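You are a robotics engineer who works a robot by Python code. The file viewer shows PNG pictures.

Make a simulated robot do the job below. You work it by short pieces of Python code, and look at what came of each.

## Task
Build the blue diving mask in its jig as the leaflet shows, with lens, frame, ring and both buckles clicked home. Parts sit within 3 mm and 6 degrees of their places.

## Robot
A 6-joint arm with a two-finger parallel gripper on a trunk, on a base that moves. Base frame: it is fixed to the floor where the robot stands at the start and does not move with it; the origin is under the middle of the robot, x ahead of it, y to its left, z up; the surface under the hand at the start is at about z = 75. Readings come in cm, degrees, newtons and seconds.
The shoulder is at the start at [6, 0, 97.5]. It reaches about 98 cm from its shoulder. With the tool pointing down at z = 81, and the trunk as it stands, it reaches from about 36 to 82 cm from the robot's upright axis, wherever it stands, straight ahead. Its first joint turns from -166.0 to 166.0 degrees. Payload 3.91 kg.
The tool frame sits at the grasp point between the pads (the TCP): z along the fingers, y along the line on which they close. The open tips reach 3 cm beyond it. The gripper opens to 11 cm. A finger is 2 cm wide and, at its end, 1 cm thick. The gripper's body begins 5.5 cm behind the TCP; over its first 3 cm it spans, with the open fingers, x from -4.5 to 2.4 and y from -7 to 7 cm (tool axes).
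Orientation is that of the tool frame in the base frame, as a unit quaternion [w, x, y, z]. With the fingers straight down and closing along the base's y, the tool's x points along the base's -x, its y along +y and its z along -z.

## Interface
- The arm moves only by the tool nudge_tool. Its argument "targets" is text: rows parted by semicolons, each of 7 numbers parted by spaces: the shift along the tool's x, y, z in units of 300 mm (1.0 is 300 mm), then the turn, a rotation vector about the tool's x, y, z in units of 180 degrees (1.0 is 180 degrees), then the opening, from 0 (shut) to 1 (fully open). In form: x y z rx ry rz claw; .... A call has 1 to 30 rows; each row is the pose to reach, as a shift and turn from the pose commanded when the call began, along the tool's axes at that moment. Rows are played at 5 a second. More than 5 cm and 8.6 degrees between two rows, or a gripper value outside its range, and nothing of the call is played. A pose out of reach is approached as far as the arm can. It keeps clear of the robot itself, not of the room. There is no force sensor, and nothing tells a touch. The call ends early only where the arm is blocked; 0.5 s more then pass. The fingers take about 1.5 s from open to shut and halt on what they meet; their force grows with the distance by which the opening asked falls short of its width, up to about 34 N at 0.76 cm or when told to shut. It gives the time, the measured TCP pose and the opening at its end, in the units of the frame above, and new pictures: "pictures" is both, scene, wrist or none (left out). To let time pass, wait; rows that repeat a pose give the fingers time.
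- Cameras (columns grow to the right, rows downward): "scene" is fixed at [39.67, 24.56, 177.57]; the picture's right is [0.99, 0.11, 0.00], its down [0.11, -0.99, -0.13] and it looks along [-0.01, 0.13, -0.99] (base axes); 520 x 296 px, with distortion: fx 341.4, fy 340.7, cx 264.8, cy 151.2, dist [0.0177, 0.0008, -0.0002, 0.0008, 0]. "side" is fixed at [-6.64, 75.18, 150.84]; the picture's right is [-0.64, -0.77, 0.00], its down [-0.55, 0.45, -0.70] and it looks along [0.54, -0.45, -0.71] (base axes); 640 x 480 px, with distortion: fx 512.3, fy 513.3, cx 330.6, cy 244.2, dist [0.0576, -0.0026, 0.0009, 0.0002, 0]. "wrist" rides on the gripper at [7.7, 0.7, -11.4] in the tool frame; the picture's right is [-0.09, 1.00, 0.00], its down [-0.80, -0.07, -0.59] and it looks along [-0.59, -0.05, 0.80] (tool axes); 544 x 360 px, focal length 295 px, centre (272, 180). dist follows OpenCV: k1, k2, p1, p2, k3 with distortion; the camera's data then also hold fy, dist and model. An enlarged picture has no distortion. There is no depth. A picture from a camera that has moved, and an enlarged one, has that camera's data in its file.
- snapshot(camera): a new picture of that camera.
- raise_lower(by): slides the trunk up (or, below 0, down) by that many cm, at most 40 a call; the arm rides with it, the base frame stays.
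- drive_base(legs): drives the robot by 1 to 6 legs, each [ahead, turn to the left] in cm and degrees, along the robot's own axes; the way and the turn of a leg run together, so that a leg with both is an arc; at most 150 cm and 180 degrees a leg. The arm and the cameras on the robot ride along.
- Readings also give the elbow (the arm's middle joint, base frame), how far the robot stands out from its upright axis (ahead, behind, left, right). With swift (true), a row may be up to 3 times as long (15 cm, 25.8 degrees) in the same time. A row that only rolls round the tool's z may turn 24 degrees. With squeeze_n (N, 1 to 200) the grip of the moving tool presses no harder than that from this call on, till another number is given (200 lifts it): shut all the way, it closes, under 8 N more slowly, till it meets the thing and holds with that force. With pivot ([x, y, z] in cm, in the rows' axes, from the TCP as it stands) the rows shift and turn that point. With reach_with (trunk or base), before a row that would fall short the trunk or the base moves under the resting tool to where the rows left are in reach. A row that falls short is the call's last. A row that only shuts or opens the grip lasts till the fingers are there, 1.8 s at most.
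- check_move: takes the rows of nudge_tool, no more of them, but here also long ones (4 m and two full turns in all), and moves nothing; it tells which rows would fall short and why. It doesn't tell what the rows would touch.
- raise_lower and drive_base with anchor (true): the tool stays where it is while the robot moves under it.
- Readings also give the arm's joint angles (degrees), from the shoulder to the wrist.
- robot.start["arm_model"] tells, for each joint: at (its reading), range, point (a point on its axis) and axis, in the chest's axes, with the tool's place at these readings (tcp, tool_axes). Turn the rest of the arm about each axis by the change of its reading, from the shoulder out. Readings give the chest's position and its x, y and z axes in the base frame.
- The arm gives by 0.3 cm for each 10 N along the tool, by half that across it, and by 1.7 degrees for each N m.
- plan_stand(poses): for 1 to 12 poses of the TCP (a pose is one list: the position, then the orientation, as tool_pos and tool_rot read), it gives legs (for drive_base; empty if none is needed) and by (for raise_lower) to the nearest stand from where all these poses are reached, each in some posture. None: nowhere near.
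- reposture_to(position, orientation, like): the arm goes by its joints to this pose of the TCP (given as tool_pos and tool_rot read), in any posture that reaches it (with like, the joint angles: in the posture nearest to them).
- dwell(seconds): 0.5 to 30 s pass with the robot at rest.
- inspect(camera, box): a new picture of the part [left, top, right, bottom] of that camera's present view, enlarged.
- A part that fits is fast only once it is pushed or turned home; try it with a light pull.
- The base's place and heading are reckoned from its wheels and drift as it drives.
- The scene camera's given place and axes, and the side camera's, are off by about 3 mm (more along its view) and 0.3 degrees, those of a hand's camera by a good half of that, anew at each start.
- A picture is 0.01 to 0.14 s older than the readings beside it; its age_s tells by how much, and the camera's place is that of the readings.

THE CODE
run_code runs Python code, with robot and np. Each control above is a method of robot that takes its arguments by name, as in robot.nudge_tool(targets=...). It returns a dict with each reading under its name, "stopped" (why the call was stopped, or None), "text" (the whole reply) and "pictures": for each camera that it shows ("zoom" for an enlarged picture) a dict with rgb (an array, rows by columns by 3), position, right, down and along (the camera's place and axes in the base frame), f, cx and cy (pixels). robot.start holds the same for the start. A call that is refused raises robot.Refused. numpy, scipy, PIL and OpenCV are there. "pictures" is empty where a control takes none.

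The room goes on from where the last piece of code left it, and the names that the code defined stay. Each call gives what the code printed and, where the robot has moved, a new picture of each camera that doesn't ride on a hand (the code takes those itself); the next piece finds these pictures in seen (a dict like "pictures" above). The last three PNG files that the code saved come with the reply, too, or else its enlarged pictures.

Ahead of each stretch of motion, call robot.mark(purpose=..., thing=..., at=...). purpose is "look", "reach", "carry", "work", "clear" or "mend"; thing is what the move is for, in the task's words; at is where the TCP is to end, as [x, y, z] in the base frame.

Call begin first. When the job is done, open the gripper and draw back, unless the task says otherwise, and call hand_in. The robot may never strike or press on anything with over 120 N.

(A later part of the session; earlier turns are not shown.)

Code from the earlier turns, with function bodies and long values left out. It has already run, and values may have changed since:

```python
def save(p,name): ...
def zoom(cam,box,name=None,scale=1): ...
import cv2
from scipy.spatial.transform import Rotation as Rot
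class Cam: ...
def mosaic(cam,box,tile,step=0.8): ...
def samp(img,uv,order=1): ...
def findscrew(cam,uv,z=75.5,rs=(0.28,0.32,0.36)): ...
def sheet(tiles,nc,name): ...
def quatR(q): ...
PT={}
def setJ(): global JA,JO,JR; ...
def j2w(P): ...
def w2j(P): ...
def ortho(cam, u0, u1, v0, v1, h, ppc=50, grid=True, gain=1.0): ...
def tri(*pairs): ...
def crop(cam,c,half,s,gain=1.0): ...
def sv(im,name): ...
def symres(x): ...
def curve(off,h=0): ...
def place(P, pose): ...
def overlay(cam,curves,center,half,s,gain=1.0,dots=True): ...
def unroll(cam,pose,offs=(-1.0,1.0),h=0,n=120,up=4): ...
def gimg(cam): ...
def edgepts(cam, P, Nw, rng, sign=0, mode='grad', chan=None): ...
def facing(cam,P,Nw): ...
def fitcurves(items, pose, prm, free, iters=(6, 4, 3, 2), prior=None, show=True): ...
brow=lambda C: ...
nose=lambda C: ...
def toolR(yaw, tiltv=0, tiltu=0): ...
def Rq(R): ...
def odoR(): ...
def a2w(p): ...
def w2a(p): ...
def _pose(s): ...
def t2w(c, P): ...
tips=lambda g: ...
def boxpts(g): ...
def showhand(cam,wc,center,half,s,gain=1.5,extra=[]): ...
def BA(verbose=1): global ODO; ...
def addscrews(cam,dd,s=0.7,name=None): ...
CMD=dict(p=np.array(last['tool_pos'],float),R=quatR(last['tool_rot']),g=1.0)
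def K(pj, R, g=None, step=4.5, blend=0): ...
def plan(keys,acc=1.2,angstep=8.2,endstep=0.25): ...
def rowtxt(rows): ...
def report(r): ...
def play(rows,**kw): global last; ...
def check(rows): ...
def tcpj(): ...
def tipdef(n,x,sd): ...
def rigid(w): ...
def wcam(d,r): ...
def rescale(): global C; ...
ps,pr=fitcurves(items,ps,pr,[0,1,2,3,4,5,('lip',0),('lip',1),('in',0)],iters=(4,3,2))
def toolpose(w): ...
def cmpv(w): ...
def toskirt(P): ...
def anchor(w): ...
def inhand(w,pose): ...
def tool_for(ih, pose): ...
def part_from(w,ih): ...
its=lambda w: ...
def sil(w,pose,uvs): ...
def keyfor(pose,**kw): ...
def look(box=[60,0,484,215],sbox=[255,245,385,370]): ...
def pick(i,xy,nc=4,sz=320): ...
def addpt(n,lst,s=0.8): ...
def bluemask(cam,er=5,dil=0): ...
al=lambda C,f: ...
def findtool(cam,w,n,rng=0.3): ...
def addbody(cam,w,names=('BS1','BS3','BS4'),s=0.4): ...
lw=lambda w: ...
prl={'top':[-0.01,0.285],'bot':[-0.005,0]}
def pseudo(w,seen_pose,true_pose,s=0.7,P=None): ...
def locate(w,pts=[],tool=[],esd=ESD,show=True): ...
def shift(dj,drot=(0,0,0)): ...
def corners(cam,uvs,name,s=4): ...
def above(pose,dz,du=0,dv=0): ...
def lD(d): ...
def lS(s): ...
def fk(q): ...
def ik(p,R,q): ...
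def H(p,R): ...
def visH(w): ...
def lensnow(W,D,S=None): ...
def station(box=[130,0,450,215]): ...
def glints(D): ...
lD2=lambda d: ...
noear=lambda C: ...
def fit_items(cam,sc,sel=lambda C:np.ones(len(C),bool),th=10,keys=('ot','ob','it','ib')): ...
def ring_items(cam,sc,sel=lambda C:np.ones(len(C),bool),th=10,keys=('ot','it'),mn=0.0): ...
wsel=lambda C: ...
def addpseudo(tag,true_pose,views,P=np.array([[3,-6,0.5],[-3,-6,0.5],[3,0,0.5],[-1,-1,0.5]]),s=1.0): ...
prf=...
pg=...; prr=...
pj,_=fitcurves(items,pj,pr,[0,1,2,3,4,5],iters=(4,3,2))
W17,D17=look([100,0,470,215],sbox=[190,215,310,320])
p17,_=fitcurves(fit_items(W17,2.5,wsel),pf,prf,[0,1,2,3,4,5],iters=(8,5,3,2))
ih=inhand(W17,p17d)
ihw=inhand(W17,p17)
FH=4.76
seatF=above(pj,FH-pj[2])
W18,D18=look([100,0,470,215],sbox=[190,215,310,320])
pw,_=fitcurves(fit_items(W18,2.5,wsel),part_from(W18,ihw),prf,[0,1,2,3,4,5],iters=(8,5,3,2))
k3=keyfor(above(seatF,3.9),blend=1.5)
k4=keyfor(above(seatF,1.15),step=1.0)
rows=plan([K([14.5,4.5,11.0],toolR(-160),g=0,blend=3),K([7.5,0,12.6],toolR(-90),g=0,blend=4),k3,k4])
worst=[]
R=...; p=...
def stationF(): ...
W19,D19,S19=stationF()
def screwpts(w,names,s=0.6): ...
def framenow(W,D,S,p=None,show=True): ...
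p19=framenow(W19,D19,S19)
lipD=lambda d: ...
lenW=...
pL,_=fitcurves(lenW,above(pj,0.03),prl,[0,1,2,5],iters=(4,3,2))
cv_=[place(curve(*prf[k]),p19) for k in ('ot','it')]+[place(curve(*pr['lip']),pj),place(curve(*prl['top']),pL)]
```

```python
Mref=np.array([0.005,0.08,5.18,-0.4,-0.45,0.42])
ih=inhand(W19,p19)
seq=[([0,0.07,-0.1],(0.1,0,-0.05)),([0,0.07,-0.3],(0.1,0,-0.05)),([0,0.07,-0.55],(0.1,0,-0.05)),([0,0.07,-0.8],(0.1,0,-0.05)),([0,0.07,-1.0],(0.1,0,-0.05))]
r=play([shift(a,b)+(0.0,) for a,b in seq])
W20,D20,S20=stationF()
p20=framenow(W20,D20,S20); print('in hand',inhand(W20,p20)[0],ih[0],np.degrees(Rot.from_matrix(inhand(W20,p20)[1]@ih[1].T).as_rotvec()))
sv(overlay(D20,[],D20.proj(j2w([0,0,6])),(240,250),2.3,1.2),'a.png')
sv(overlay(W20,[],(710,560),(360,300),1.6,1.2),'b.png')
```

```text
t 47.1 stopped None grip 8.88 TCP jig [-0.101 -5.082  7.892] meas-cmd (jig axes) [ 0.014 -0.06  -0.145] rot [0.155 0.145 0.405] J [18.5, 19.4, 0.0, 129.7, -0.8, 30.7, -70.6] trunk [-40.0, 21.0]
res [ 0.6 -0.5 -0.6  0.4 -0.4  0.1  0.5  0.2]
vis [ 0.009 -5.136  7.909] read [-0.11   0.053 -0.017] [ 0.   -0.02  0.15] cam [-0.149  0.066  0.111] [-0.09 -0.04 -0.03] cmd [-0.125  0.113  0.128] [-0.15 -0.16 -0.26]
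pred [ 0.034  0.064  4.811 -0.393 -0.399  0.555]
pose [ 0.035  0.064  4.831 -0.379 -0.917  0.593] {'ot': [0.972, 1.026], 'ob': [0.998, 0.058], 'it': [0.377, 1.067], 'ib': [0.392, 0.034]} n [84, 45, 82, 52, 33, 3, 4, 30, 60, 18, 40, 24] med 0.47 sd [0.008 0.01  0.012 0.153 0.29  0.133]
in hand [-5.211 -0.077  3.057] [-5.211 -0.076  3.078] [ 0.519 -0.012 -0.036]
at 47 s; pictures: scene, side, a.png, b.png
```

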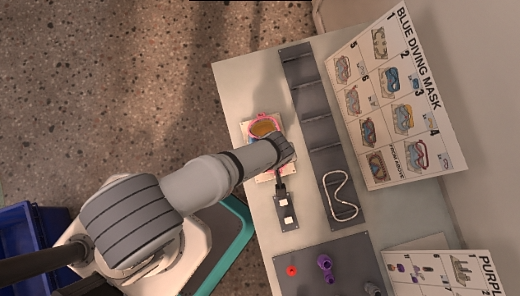

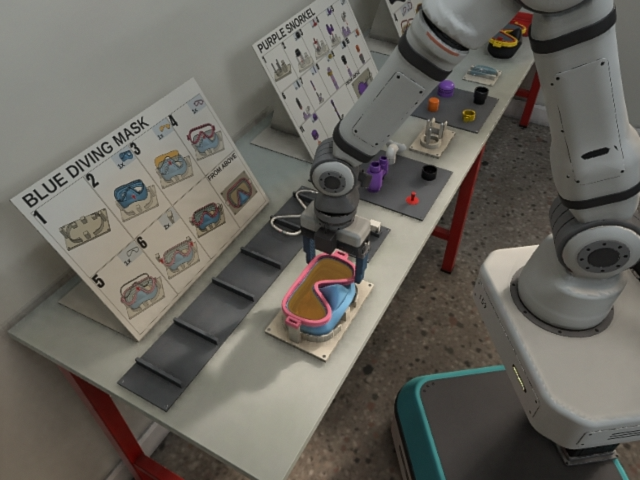

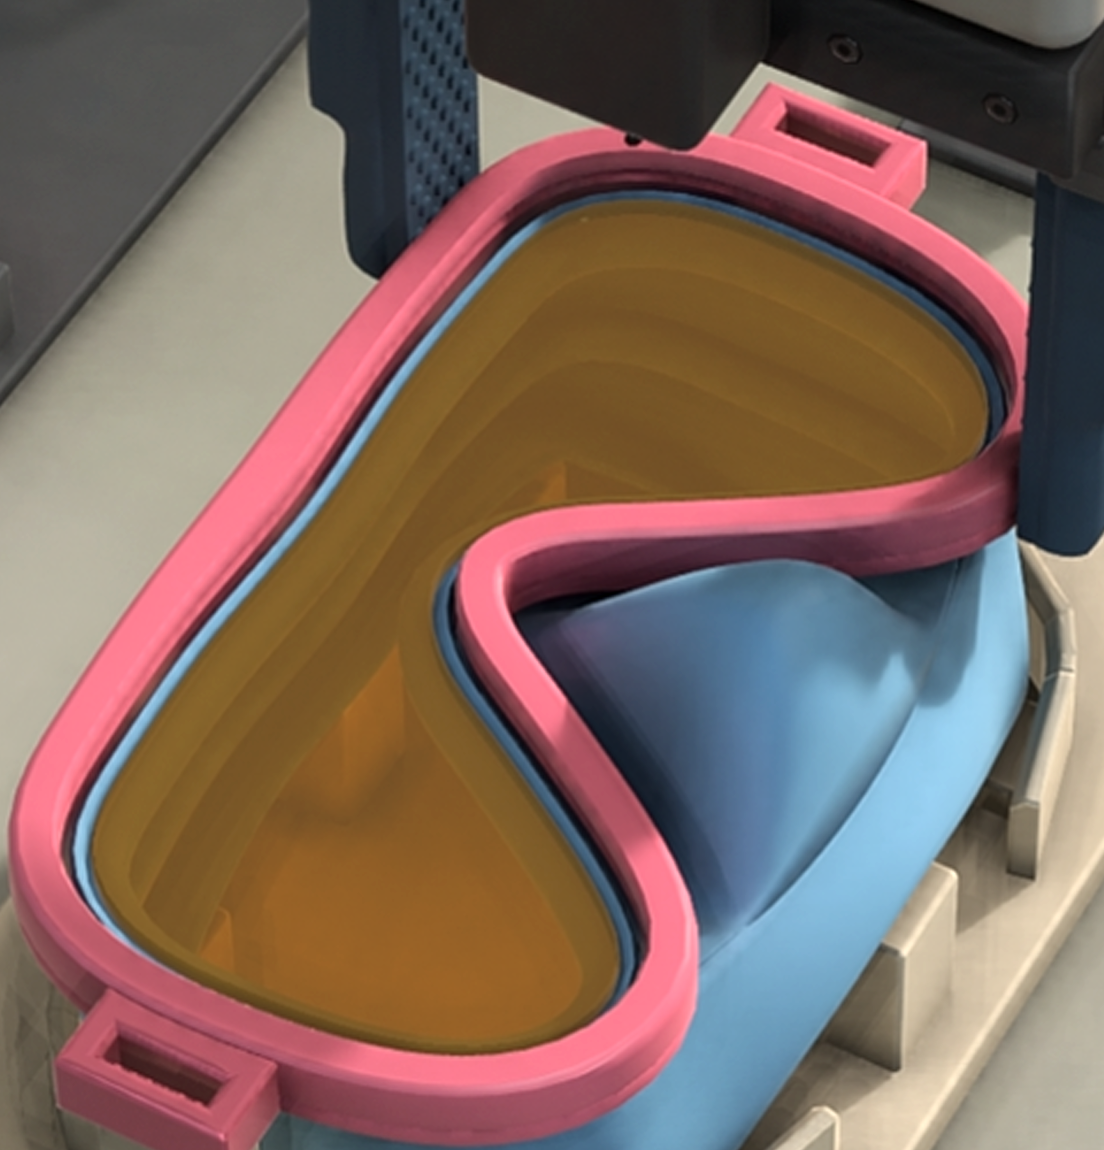

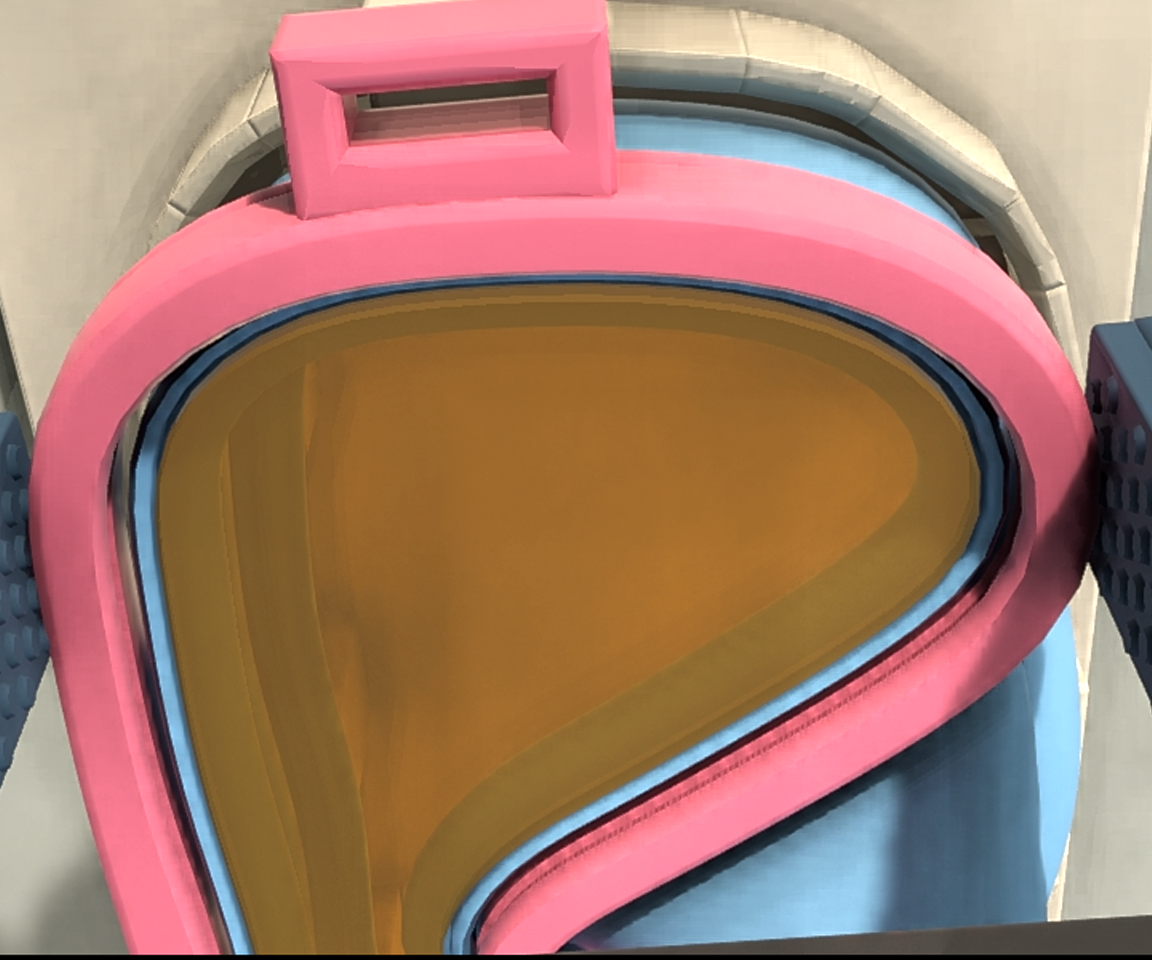

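```python
robot.mark(purpose='work',thing='frame',at=[float(a) for a in shift([0,0,-0.3])[0]])
r=play([shift([-0.02,0.01,-d])+(0.0,) for d in (0.2,0.4,0.6,0.8,0.95)],squeeze_n=32)
def fsafe(D,S,W=None):
    it=fit_items(D,1.5,lambda C:C[:,1]>-6,keys=('ot','it'))+fit_items(D,1.5,lambda C:(C[:,1]>3.5),keys=('ob',))+fit_items(S,1,lambda C:C[:,1]>4.3,keys=('ot',))
    if W is not None: it+=fit_items(W,2.5,wsel,keys=('ot','it'))
    return it
def framenow(W,D,S,p=None):
    locate(W,screwpts(W,('J3','J4')),addbody(D,W))
    if p is None: p=part_from(W,ih)
    print('pred',p)
    return fitcurves(fsafe(D,S,W),p,prf,[0,1,2,3,4,5],iters=(6,4,3,2))[0]
p20=framenow(W20,D20,S20)
W21,D21,S21=stationF()
p21=framenow(W21,D21,S21); print('in hand',inhand(W21,p21)[0],ih[0],np.degrees(Rot.from_matrix(inhand(W21,p21)[1]@ih[1].T).as_rotvec()))
sv(overlay(D21,[],D21.proj(j2w([0,0,5])),(240,270),2.2,1.2),'a.png')
sv(overlay(W21,[],(710,560),(360,300),1.6,1.2),'b.png')
```

```text
t 48.3 stopped None grip 8.85 TCP jig [-0.018 -5.247  7.722] meas-cmd (jig axes) [ 0.118 -0.234  0.635] rot [0.156 0.144 0.246] J [18.6, 19.8, 0.0, 129.6, -0.6, 30.4, -70.8] trunk [-40.0, 21.0]
res [ 0.6 -0.5 -0.6  0.4 -0.4  0.1  0.4  0.2]
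vis [ 0.009 -5.136  7.909] read [-0.11   0.053 -0.017] [ 0.   -0.02  0.15] cam [-0.149  0.067  0.111] [-0.09 -0.04 -0.03] cmd [-0.125  0.113  0.128] [-0.15 -0.16 -0.26]
pred [ 0.034  0.064  4.811 -0.393 -0.398  0.555]
pose [ 0.031  0.051  4.815 -0.538 -0.54   0.56 ] {'ot': [0.972, 1.026], 'ob': [0.998, 0.058], 'it': [0.377, 1.067], 'ib': [0.392, 0.034]} n [91, 95, 26, 33, 59, 40] med 0.22 sd [0.003 0.006 0.005 0.084 0.117 0.062]
res [ 0.1 -0.2 -0.   0.3 -0.2 -0.   0.4  0.2]
vis [-0.015 -5.178  7.695] read [-0.003 -0.069  0.027] [-0.03  0.02  0.09] cam [-0.104  0.006 -0.088] [-0.   -0.11  0.02] cmd [-0.12   0.165 -0.608] [-0.19 -0.12 -0.16]
pred [ 0.021  0.024  4.6   -0.356 -0.439  0.457]
pose [ 0.004  0.017  4.63  -0.064 -0.483  0.574] {'ot': [0.972, 1.026], 'ob': [0.998, 0.058], 'it': [0.377, 1.067], 'ib': [0.392, 0.034]} n [93, 95, 26, 32, 57, 40] med 0.27 sd [0.004 0.007 0.006 0.103 0.145 0.073]
in hand [-5.204 -0.059  3.047] [-5.211 -0.076  3.078] [ 0.045 -0.293 -0.118]
at 48 s; pictures: scene, side, a.png, b.png
```

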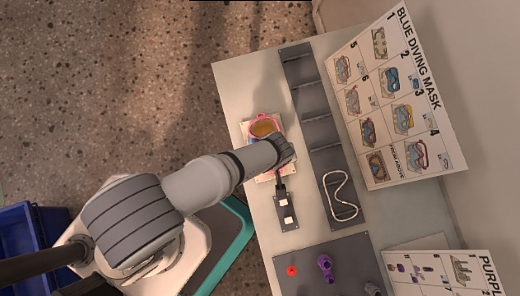

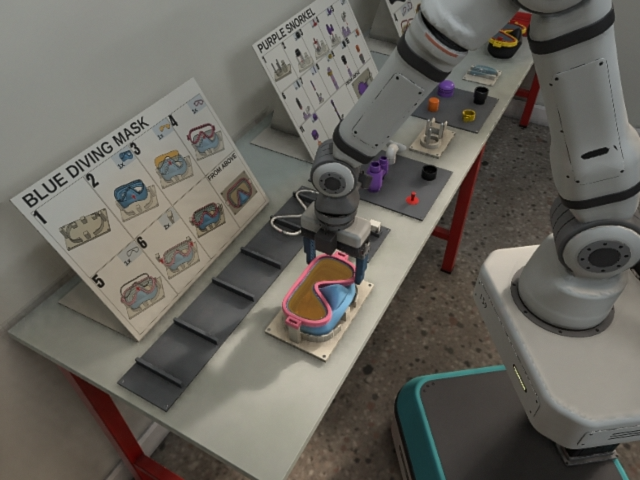

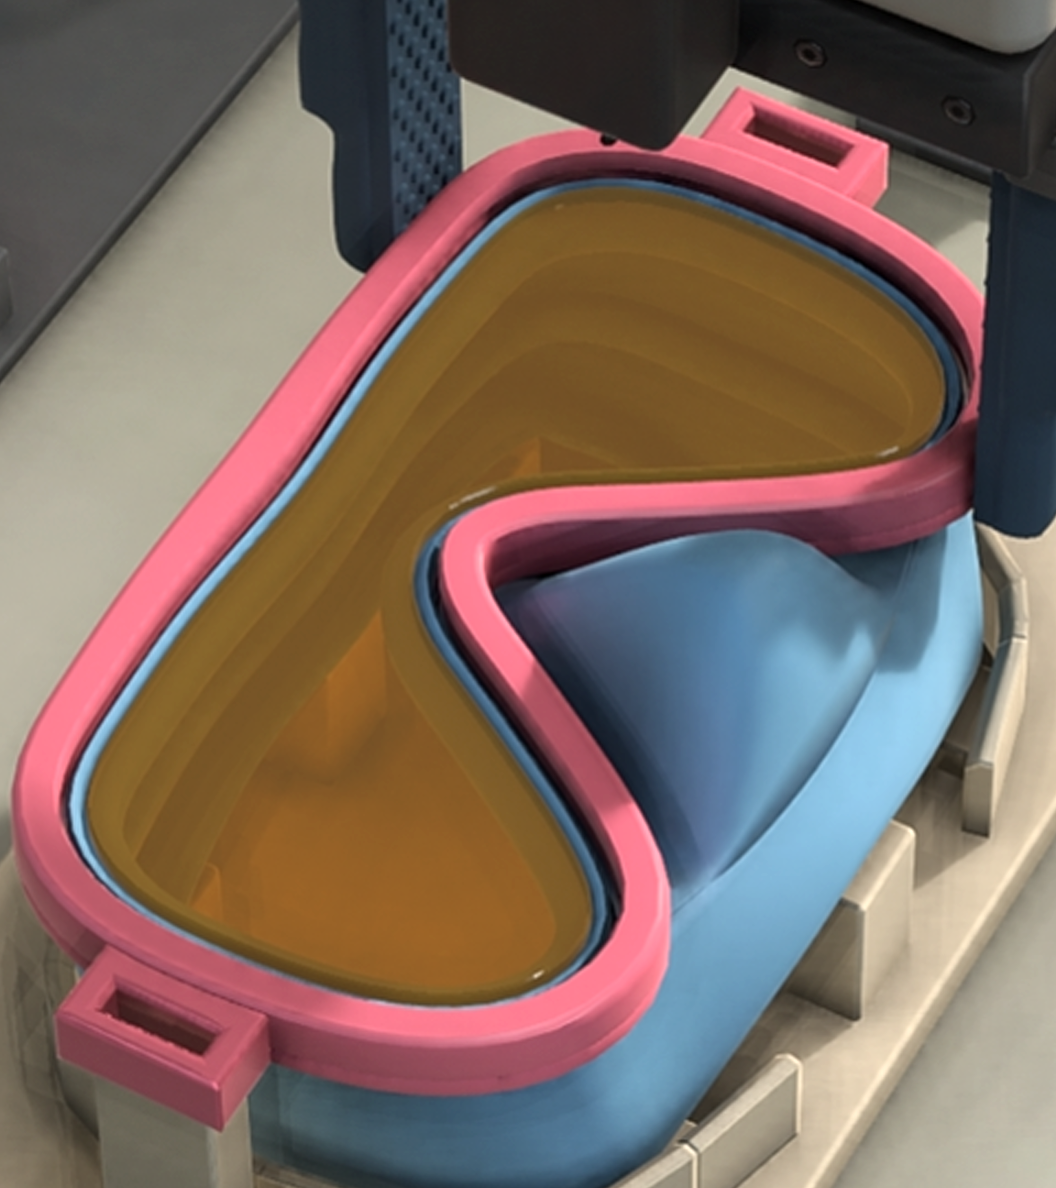

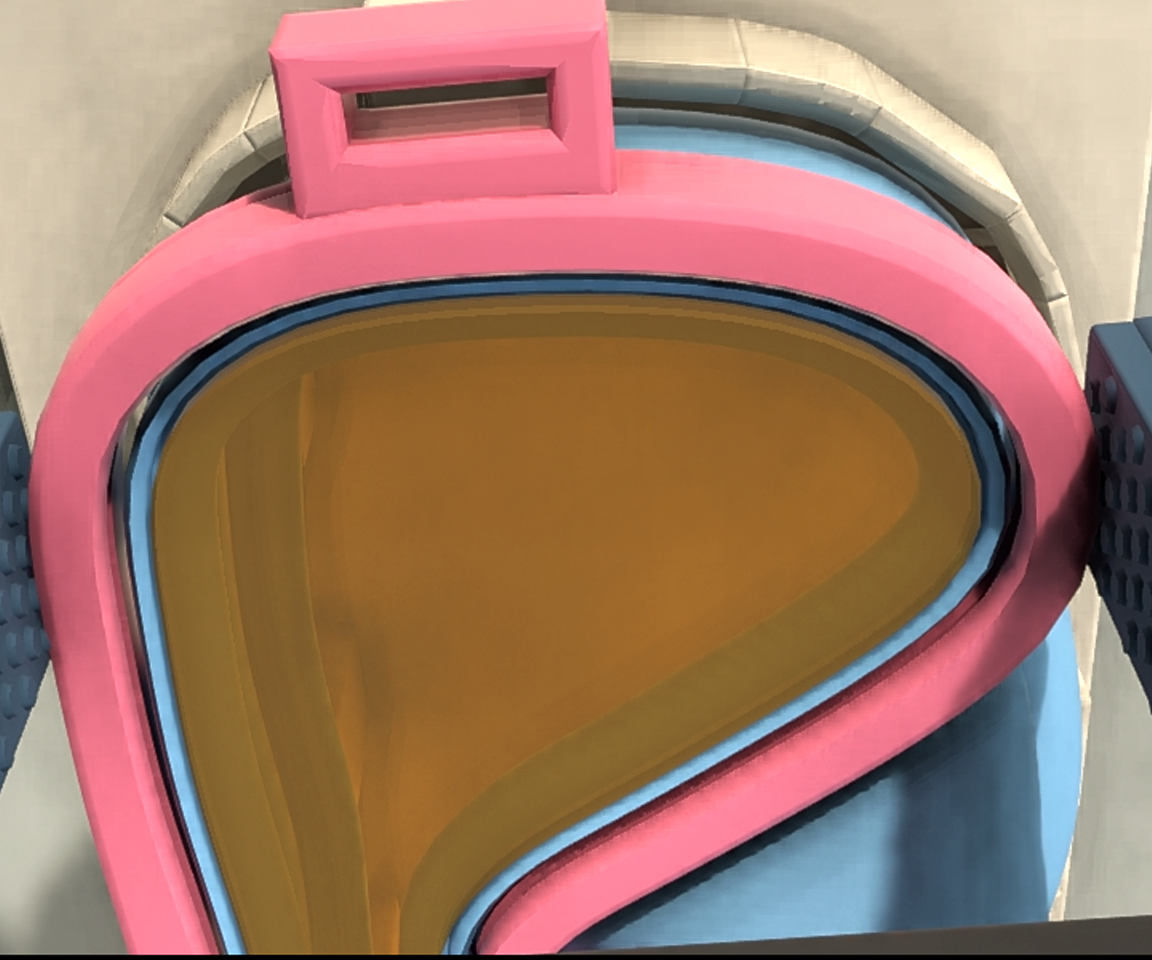

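```python
pressed=(CMD['p'].copy(),CMD['R'].copy())
r=play([shift([0,0,d])+(0.0,) for d in (0.4,0.75,0.95,1.13)])
W22,D22,S22=stationF()
p22=framenow(W22,D22,S22)
t=[]
for P in ([-3.5,0,7.2],[-4.5,4,2.5],[0.3,7.3,5.3],[3.5,0,5.4]):
    for D in (D20,D21,D22): t.append(crop(D,D.proj(j2w(P)),(60,45),3,1.2)[0])
sheet(t,3,'a.png')
sv(overlay(W22,[],(710,560),(360,300),1.6,1.2),'b.png')
```

```text
t 49.6 stopped None grip 8.82 TCP jig [ 0.061 -5.085  8.062] meas-cmd (jig axes) [ 0.196 -0.072 -0.155] rot [-0.032  0.013  0.246] J [18.5, 19.0, 0.0, 129.9, -0.7, 30.9, -70.6] trunk [-40.0, 21.0]
res [-0.  -0.4  0.1  0.4 -0.3  0.1  0.1  0. ]
vis [-0.111 -5.153  8.078] read [ 0.172  0.068 -0.016] [-0.11  0.    0.12] cam [-0.073  0.054 -0.042] [ 0.1  -0.02 -0.01] cmd [-0.024  0.14   0.139] [-0.08 -0.01 -0.13]
pred [-0.066  0.043  4.973 -0.467 -0.552  0.427]
pose [-0.087  0.032  5.005 -0.263 -0.404  0.557] {'ot': [0.972, 1.026], 'ob': [0.998, 0.058], 'it': [0.377, 1.067], 'ib': [0.392, 0.034]} n [93, 95, 26, 32, 57, 40] med 0.27 sd [0.004 0.007 0.006 0.102 0.146 0.073]
at 50 s; pictures: scene, side, a.png, b.png
```

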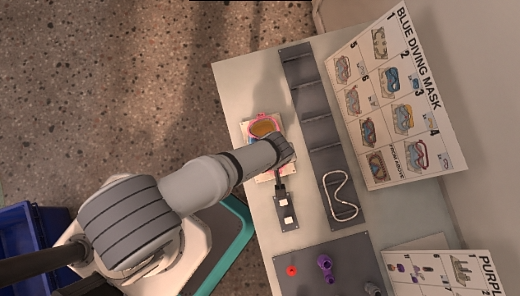

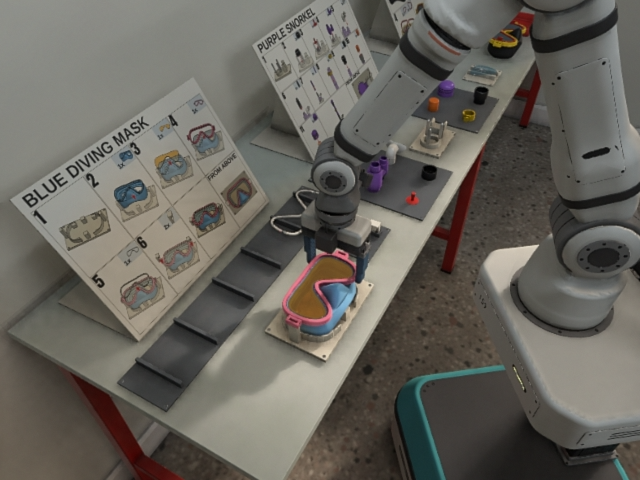

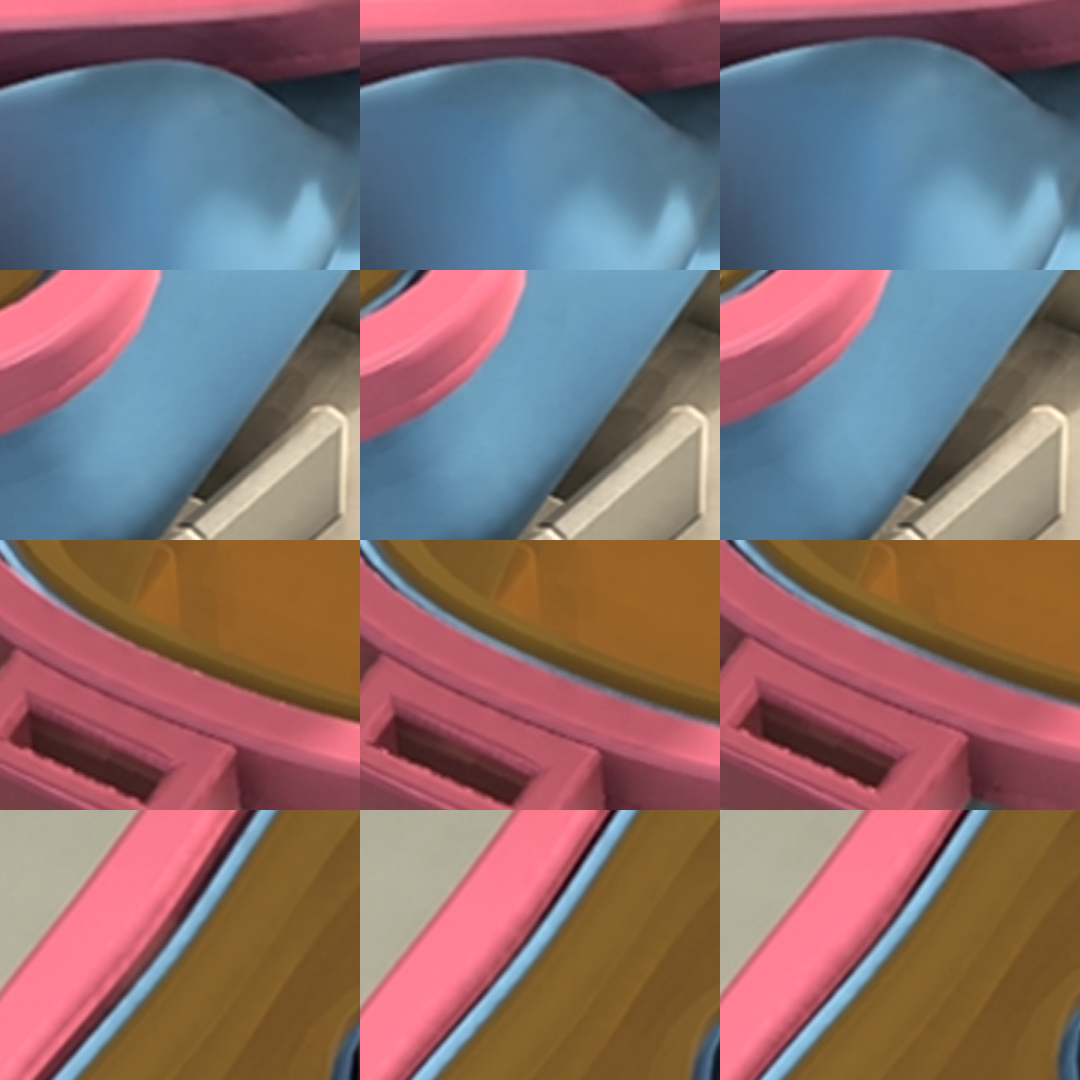

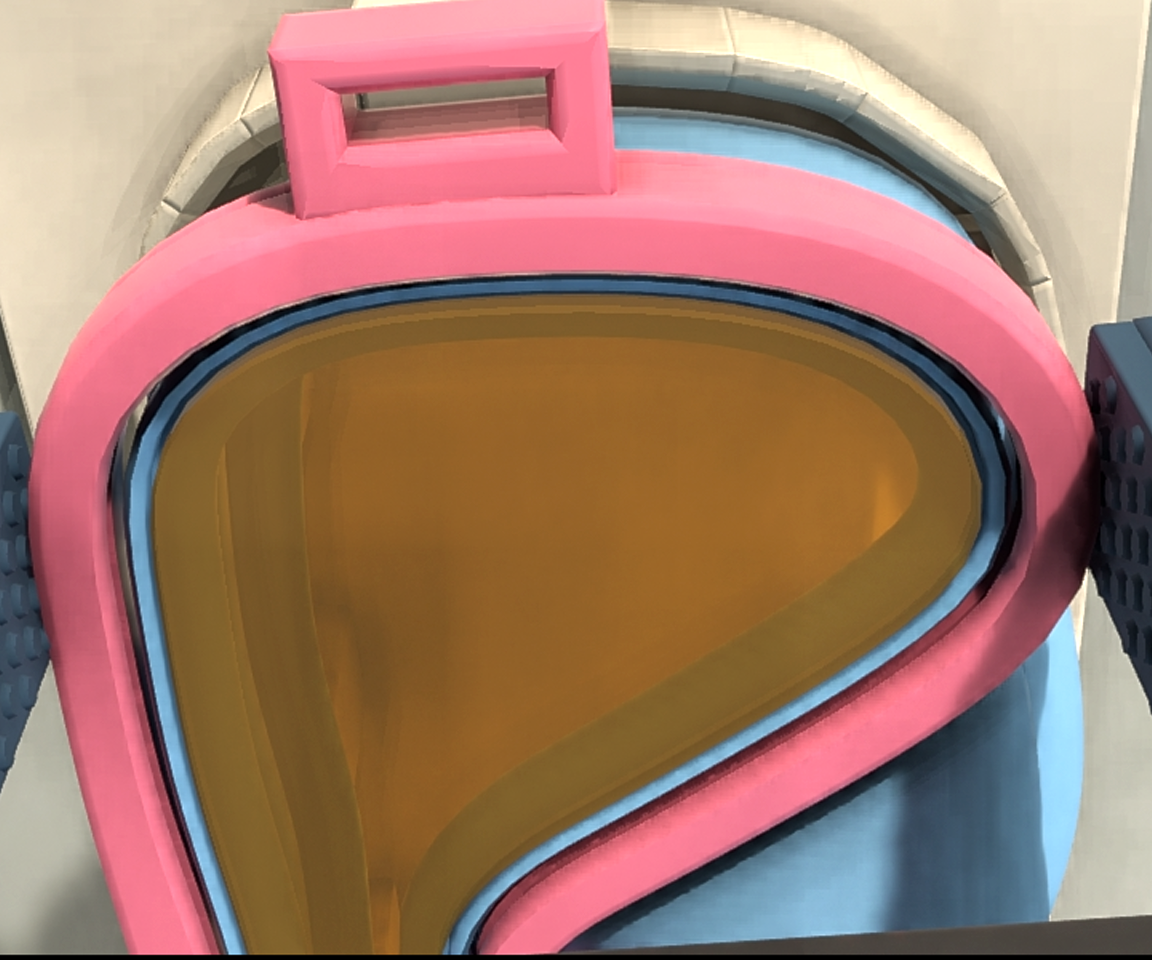

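```python
r=play([shift([0.05,0,-0.25])+(0.0,),shift([0.08,0,-0.47])+(0.0,)])
robot.mark(purpose='clear',thing='frame',at=[float(a) for a in shift([0,0,4])[0]])
r=play([(CMD['p'],CMD['R'],9.9/11.03)],squeeze_n=200)
W23,D23,S23=stationF()
p23=framenow(W23,D23,S23,p21)
gr=place(np.array([2.4,0,3.1]),pg); Rg=toolR(-179.9); print(gr)
p0=tcpj()
rows=plan([K(p0+[0,0,1.5],odoR()@CMD['R'],g=9.9/11.03,step=1.5),K(p0+[1.5,-1.5,4.6],toolR(-22),g=9.9/11.03,blend=1.5),K([8,-13,12.3],toolR(-95),g=6/11.03,blend=3),K([gr[0],gr[1],9.5],toolR(-170),g=4/11.03,blend=2.5),K(gr+[0,0,1.6],Rg,g=4/11.03,step=1.2)])
print(len(rows)); check(rows[:22])
for p,R,g in rows[:10]: print(w2j(a2w(p)),np.round(Rot.from_matrix(odoR()@R@toolR(0).T).as_rotvec()[2]*57.3,1),round(g*11.03,1))
print(ik(rows[-1][0],rows[-1][1],[35,40,95,0,45,100]))
```

```text
t 50.2 stopped None grip 8.82 TCP jig [ 0.062 -5.237  7.792] meas-cmd (jig axes) [ 0.118 -0.224  0.045] rot [ 0.128 -0.015  0.247] J [18.6, 19.6, 0.0, 129.8, -0.7, 30.3, -70.7] trunk [-40.0, 21.0]
t 51.0 stopped None grip 9.82 TCP jig [ 0.071 -5.241  7.772] meas-cmd (jig axes) [ 0.127 -0.228  0.025] rot [ 0.128 -0.015  0.247] J [18.6, 19.6, 0.0, 129.8, -0.6, 30.2, -70.8] trunk [-40.0, 21.0]
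res [ 0.1 -0.6 -0.1  0.5 -0.5 -0.2  0.5  0. ]
vis [ 0.031 -5.181  7.677] read [ 0.041 -0.059  0.094] [-0.07 -0.03  0.12] cam [-0.11  -0.023  0.102] [0.08 0.03 0.05] cmd [-0.086  0.169  0.07 ] [-0.19 -0.01 -0.12]
pred [ 0.004  0.017  4.63  -0.064 -0.483  0.574]
pose [ 0.05   0.002  4.628 -0.285 -0.343  0.53 ] {'ot': [0.972, 1.026], 'ob': [0.998, 0.058], 'it': [0.377, 1.067], 'ib': [0.392, 0.034]} n [94, 95, 26, 32, 62, 40] med 0.26 sd [0.004 0.006 0.006 0.089 0.14  0.061]
[ 14.056 -19.445   4.1  ]
27
22 rows; every row is in reach
[-0.055 -5.013  8.815] 0.5 9.9
[ 0.112 -5.18   9.594] -2.0 9.9
[ 0.472 -5.54  10.336] -7.4 9.9
[ 0.978 -6.046 11.357] -14.9 9.9
[ 1.639 -6.703 12.089] -23.1 9.8
[ 2.28  -7.34  12.326] -31.2 9.4
[ 3.007 -8.059 12.336] -39.4 9.0
[ 3.74  -8.784 12.331] -47.6 8.5
[ 4.473 -9.509 12.325] -55.7 8.1
[  5.205 -10.234  12.32 ] -63.9 7.7
[ 39.578  33.596 108.316  -0.002  38.094  88.271]
at 51 s; pictures: scene, side, 522_zoom.png, 523_zoom.png, 524_zoom.png
```

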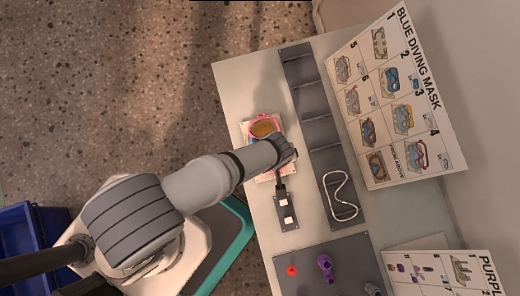

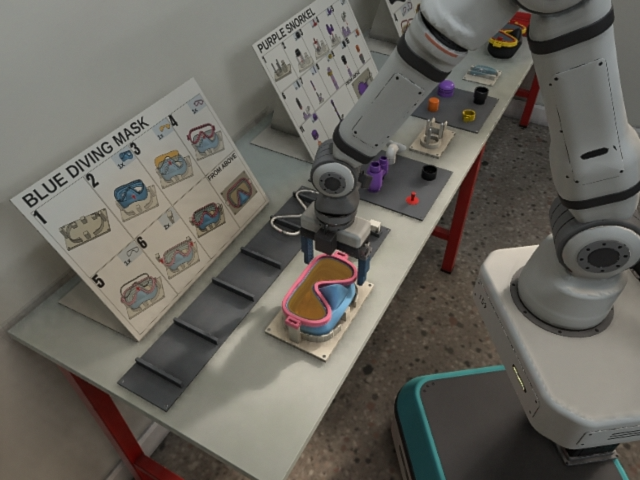

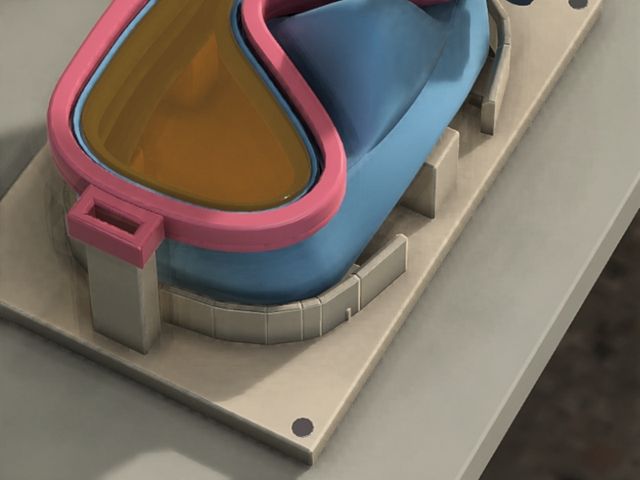

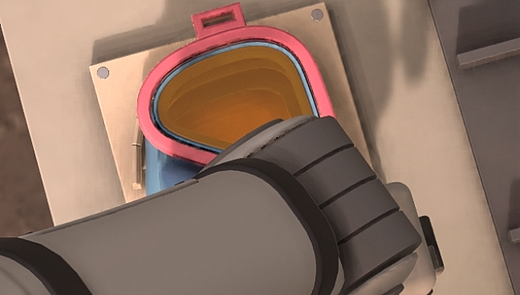

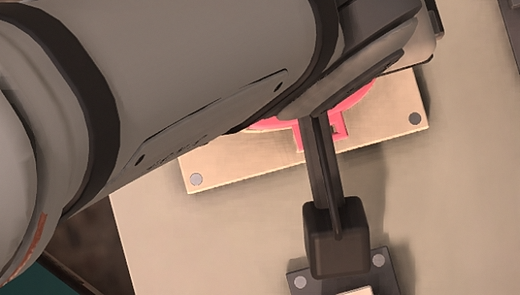

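```python
robot.mark(purpose='reach',thing='ring',at=[float(a) for a in w2a(j2w(gr))])
r=play(rows)
W24,D24=look([130,0,450,215],sbox=[250,165,356,245])
rw=lambda w,sel=lambda C:np.ones(len(C),bool):ring_items(w,2.5,sel,th=15)
p24,_=fitcurves(rw(W24),pg,prr,[0,1,2,3,4,5],iters=(8,5,3,2))
locate(W24,pseudo(W24,p24,pg),addbody(D24,W24,('BP1','BP2','BP3','BP4')))
sv(overlay(W24,[place(curve(*prr[k]),pg) for k in prr],(640,430),(500,430),1.2,1.2),'a.png'); sv(showhand(D24,W24,(320,240),(320,240),1.7),'b.png')
```

```text
t 56.8 stopped None grip 3.98 TCP jig [ 14.186 -19.492   5.462] meas-cmd (jig axes) [ 0.13  -0.047 -0.238] rot [0.507 0.073 0.099] J [39.9, 33.9, 0.0, 107.9, 0.8, 38.2, 87.2] trunk [-40.0, 21.0]
pose [ 16.466 -19.418   1.049   0.61    1.334 180.051] {'ot': [0.25, 0.303], 'it': [-0.141, 0.322]} n [119, 17] med 0.11 sd [0.002 0.005 0.01  0.139 0.282 0.034]
res [ 0.5  0.7 -0.  -0.5 -0.5  0.3 -2.5 -5.5  0.3  0.6  0.7 -0.3 -0.3  1.7]
vis [ 14.299 -19.622   5.455] read [-0.114  0.13   0.007] [-0.19 -0.15  0.02] cam [ 0.124 -0.032  0.055] [-0.25 -0.08  0.05] cmd [-0.244  0.176  0.245] [-0.7  -0.21 -0.08]
at 57 s; pictures: scene, side, a.png, b.png
```

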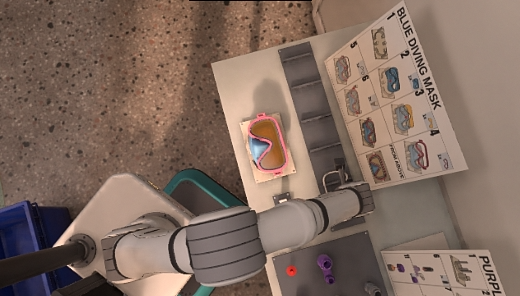

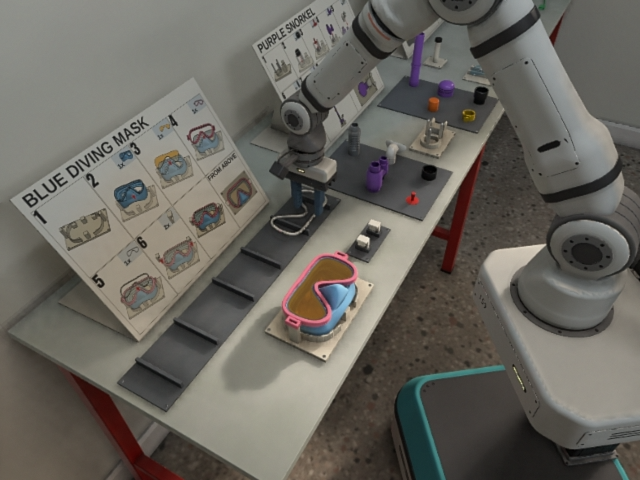

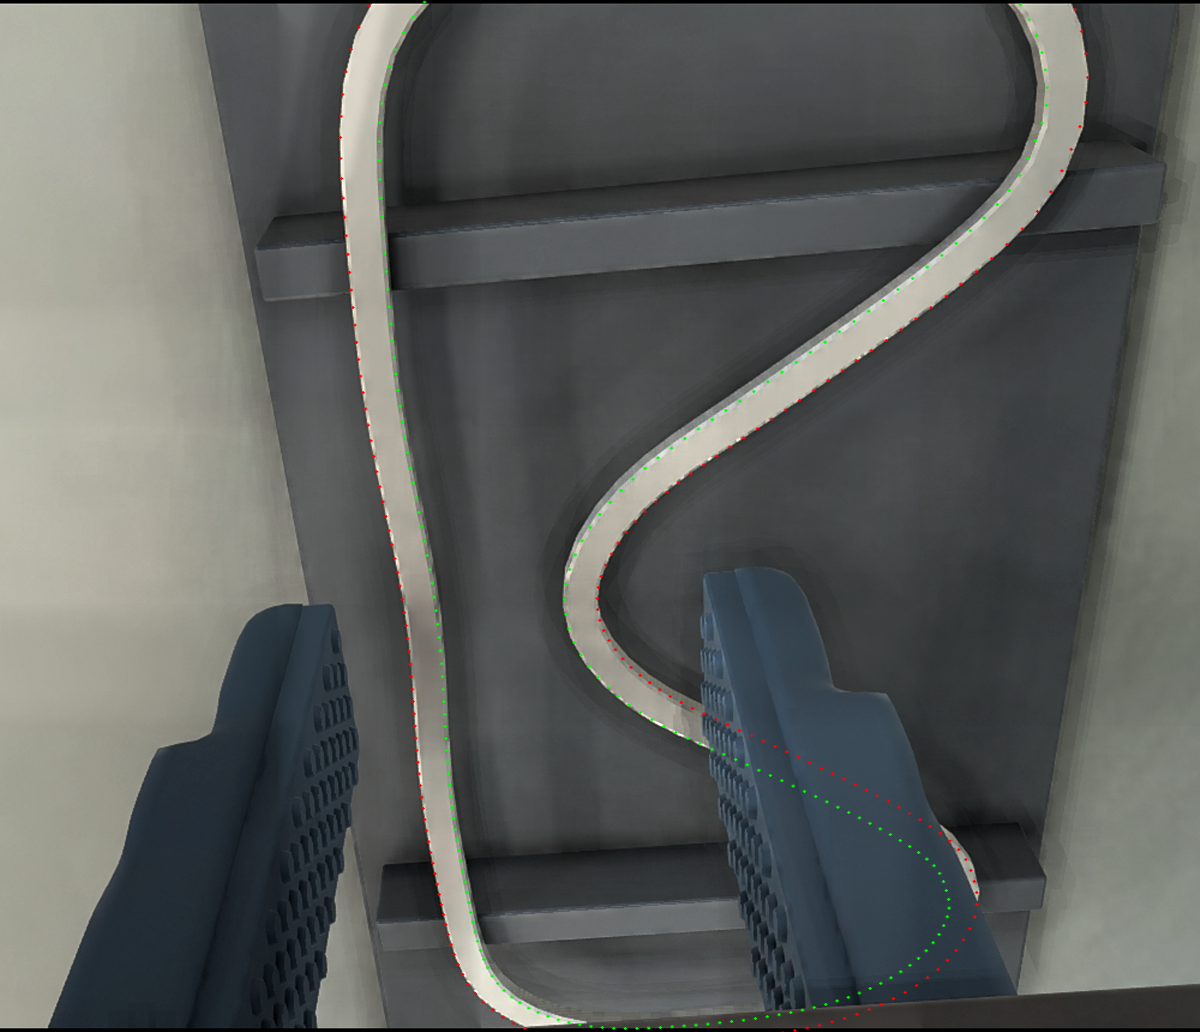

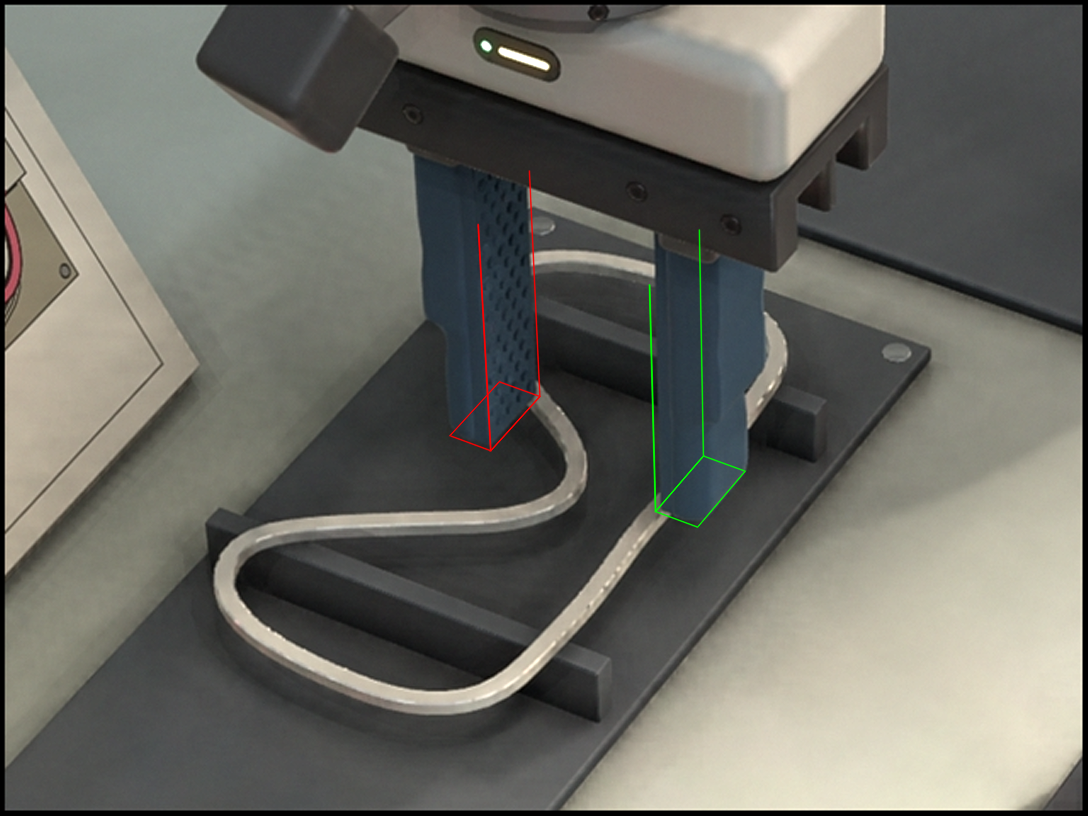

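```python
S24=Cam(mosaic('scene',[225,105,311,192],(86,49))); D24j=Cam(mosaic('side',[262,240,380,365],(106,80)))
allc=lambda C:np.ones(len(C),bool)
pF,_=fitcurves(fit_items(D24j,1.5,allc,keys=('ot','it'))+fit_items(S24,1,allc,keys=('ot','it')),p23,prf,[0,1,2,3,4,5],iters=(4,3,2))
p,R=shift([0.12,-0.10,-0.10],(0.15,0.05,0.17)); CMD['p'],CMD['R']=p,R   # book-keeping only: mean offset of command against sight
pv,Rv=toolpose(W24); dev=pv-tcpj(); print('dev',dev)
aim=gr+[0,0,0.0]-0.4*dev
r=play(plan([K(aim,toolR(-179.9,0,-0.2),g=3.5/11.03,step=0.5)]))
W25,D25=look([130,0,450,215],sbox=[250,165,356,245])
p25,_=fitcurves(rw(W25),pg,prr,[0,1,2,5],iters=(8,5,3,2))
locate(W25,pseudo(W25,p25,pg),addbody(D25,W25,('BP1','BP2','BP3','BP4')))
sv(overlay(W25,[place(curve(*prr[k]),pg) for k in prr],(640,430),(500,430),1.2,1.2),'a.png'); sv(showhand(D25,W25,(340,260),(160,120),3.4),'b.png')
sv(overlay(S24,[place(curve(*prf[k]),pF) for k in ('ot','it')],S24.proj(j2w([0,0,5])),(160,220),2.6,1.),'c.png')
```

```text
pose [ 0.047  0.027  4.641 -0.171 -0.431  0.598] {'ot': [0.972, 1.026], 'ob': [0.998, 0.058], 'it': [0.377, 1.067], 'ib': [0.392, 0.034]} n [113, 95, 115, 78] med 0.27 sd [0.004 0.005 0.009 0.077 0.153 0.064]
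dev [ 0.124 -0.076 -0.145]
t 57.9 stopped None grip 3.42 TCP jig [ 14.115 -19.452   4.172] meas-cmd (jig axes) [ 0.109 -0.038  0.014] rot [ 0.077 -0.221  0.195] J [39.5, 35.1, 0.0, 108.7, -0.2, 35.8, 88.4] trunk [-40.0, 21.0]
pose [ 16.541 -19.526   1.117   0.      0.    179.966] {'ot': [0.25, 0.303], 'it': [-0.141, 0.322]} n [120, 24] med 0.2 sd [0.003 0.007 0.011 0.043]
res [ 0.2 -0.1 -0.   0.1 -0.1 -0.1 -0.2  0.  -0.  -0.1 -0.  -0.1]
vis [ 14.149 -19.468   4.085] read [-0.033  0.016  0.087] [0.03 0.05 0.07] cam [ 0.203 -0.173  0.14 ] [-0.05 -0.06  0.01] cmd [-0.143  0.054  0.073] [-0.04  0.27 -0.12]
at 58 s; pictures: scene, side, a.png, b.png, c.png
```

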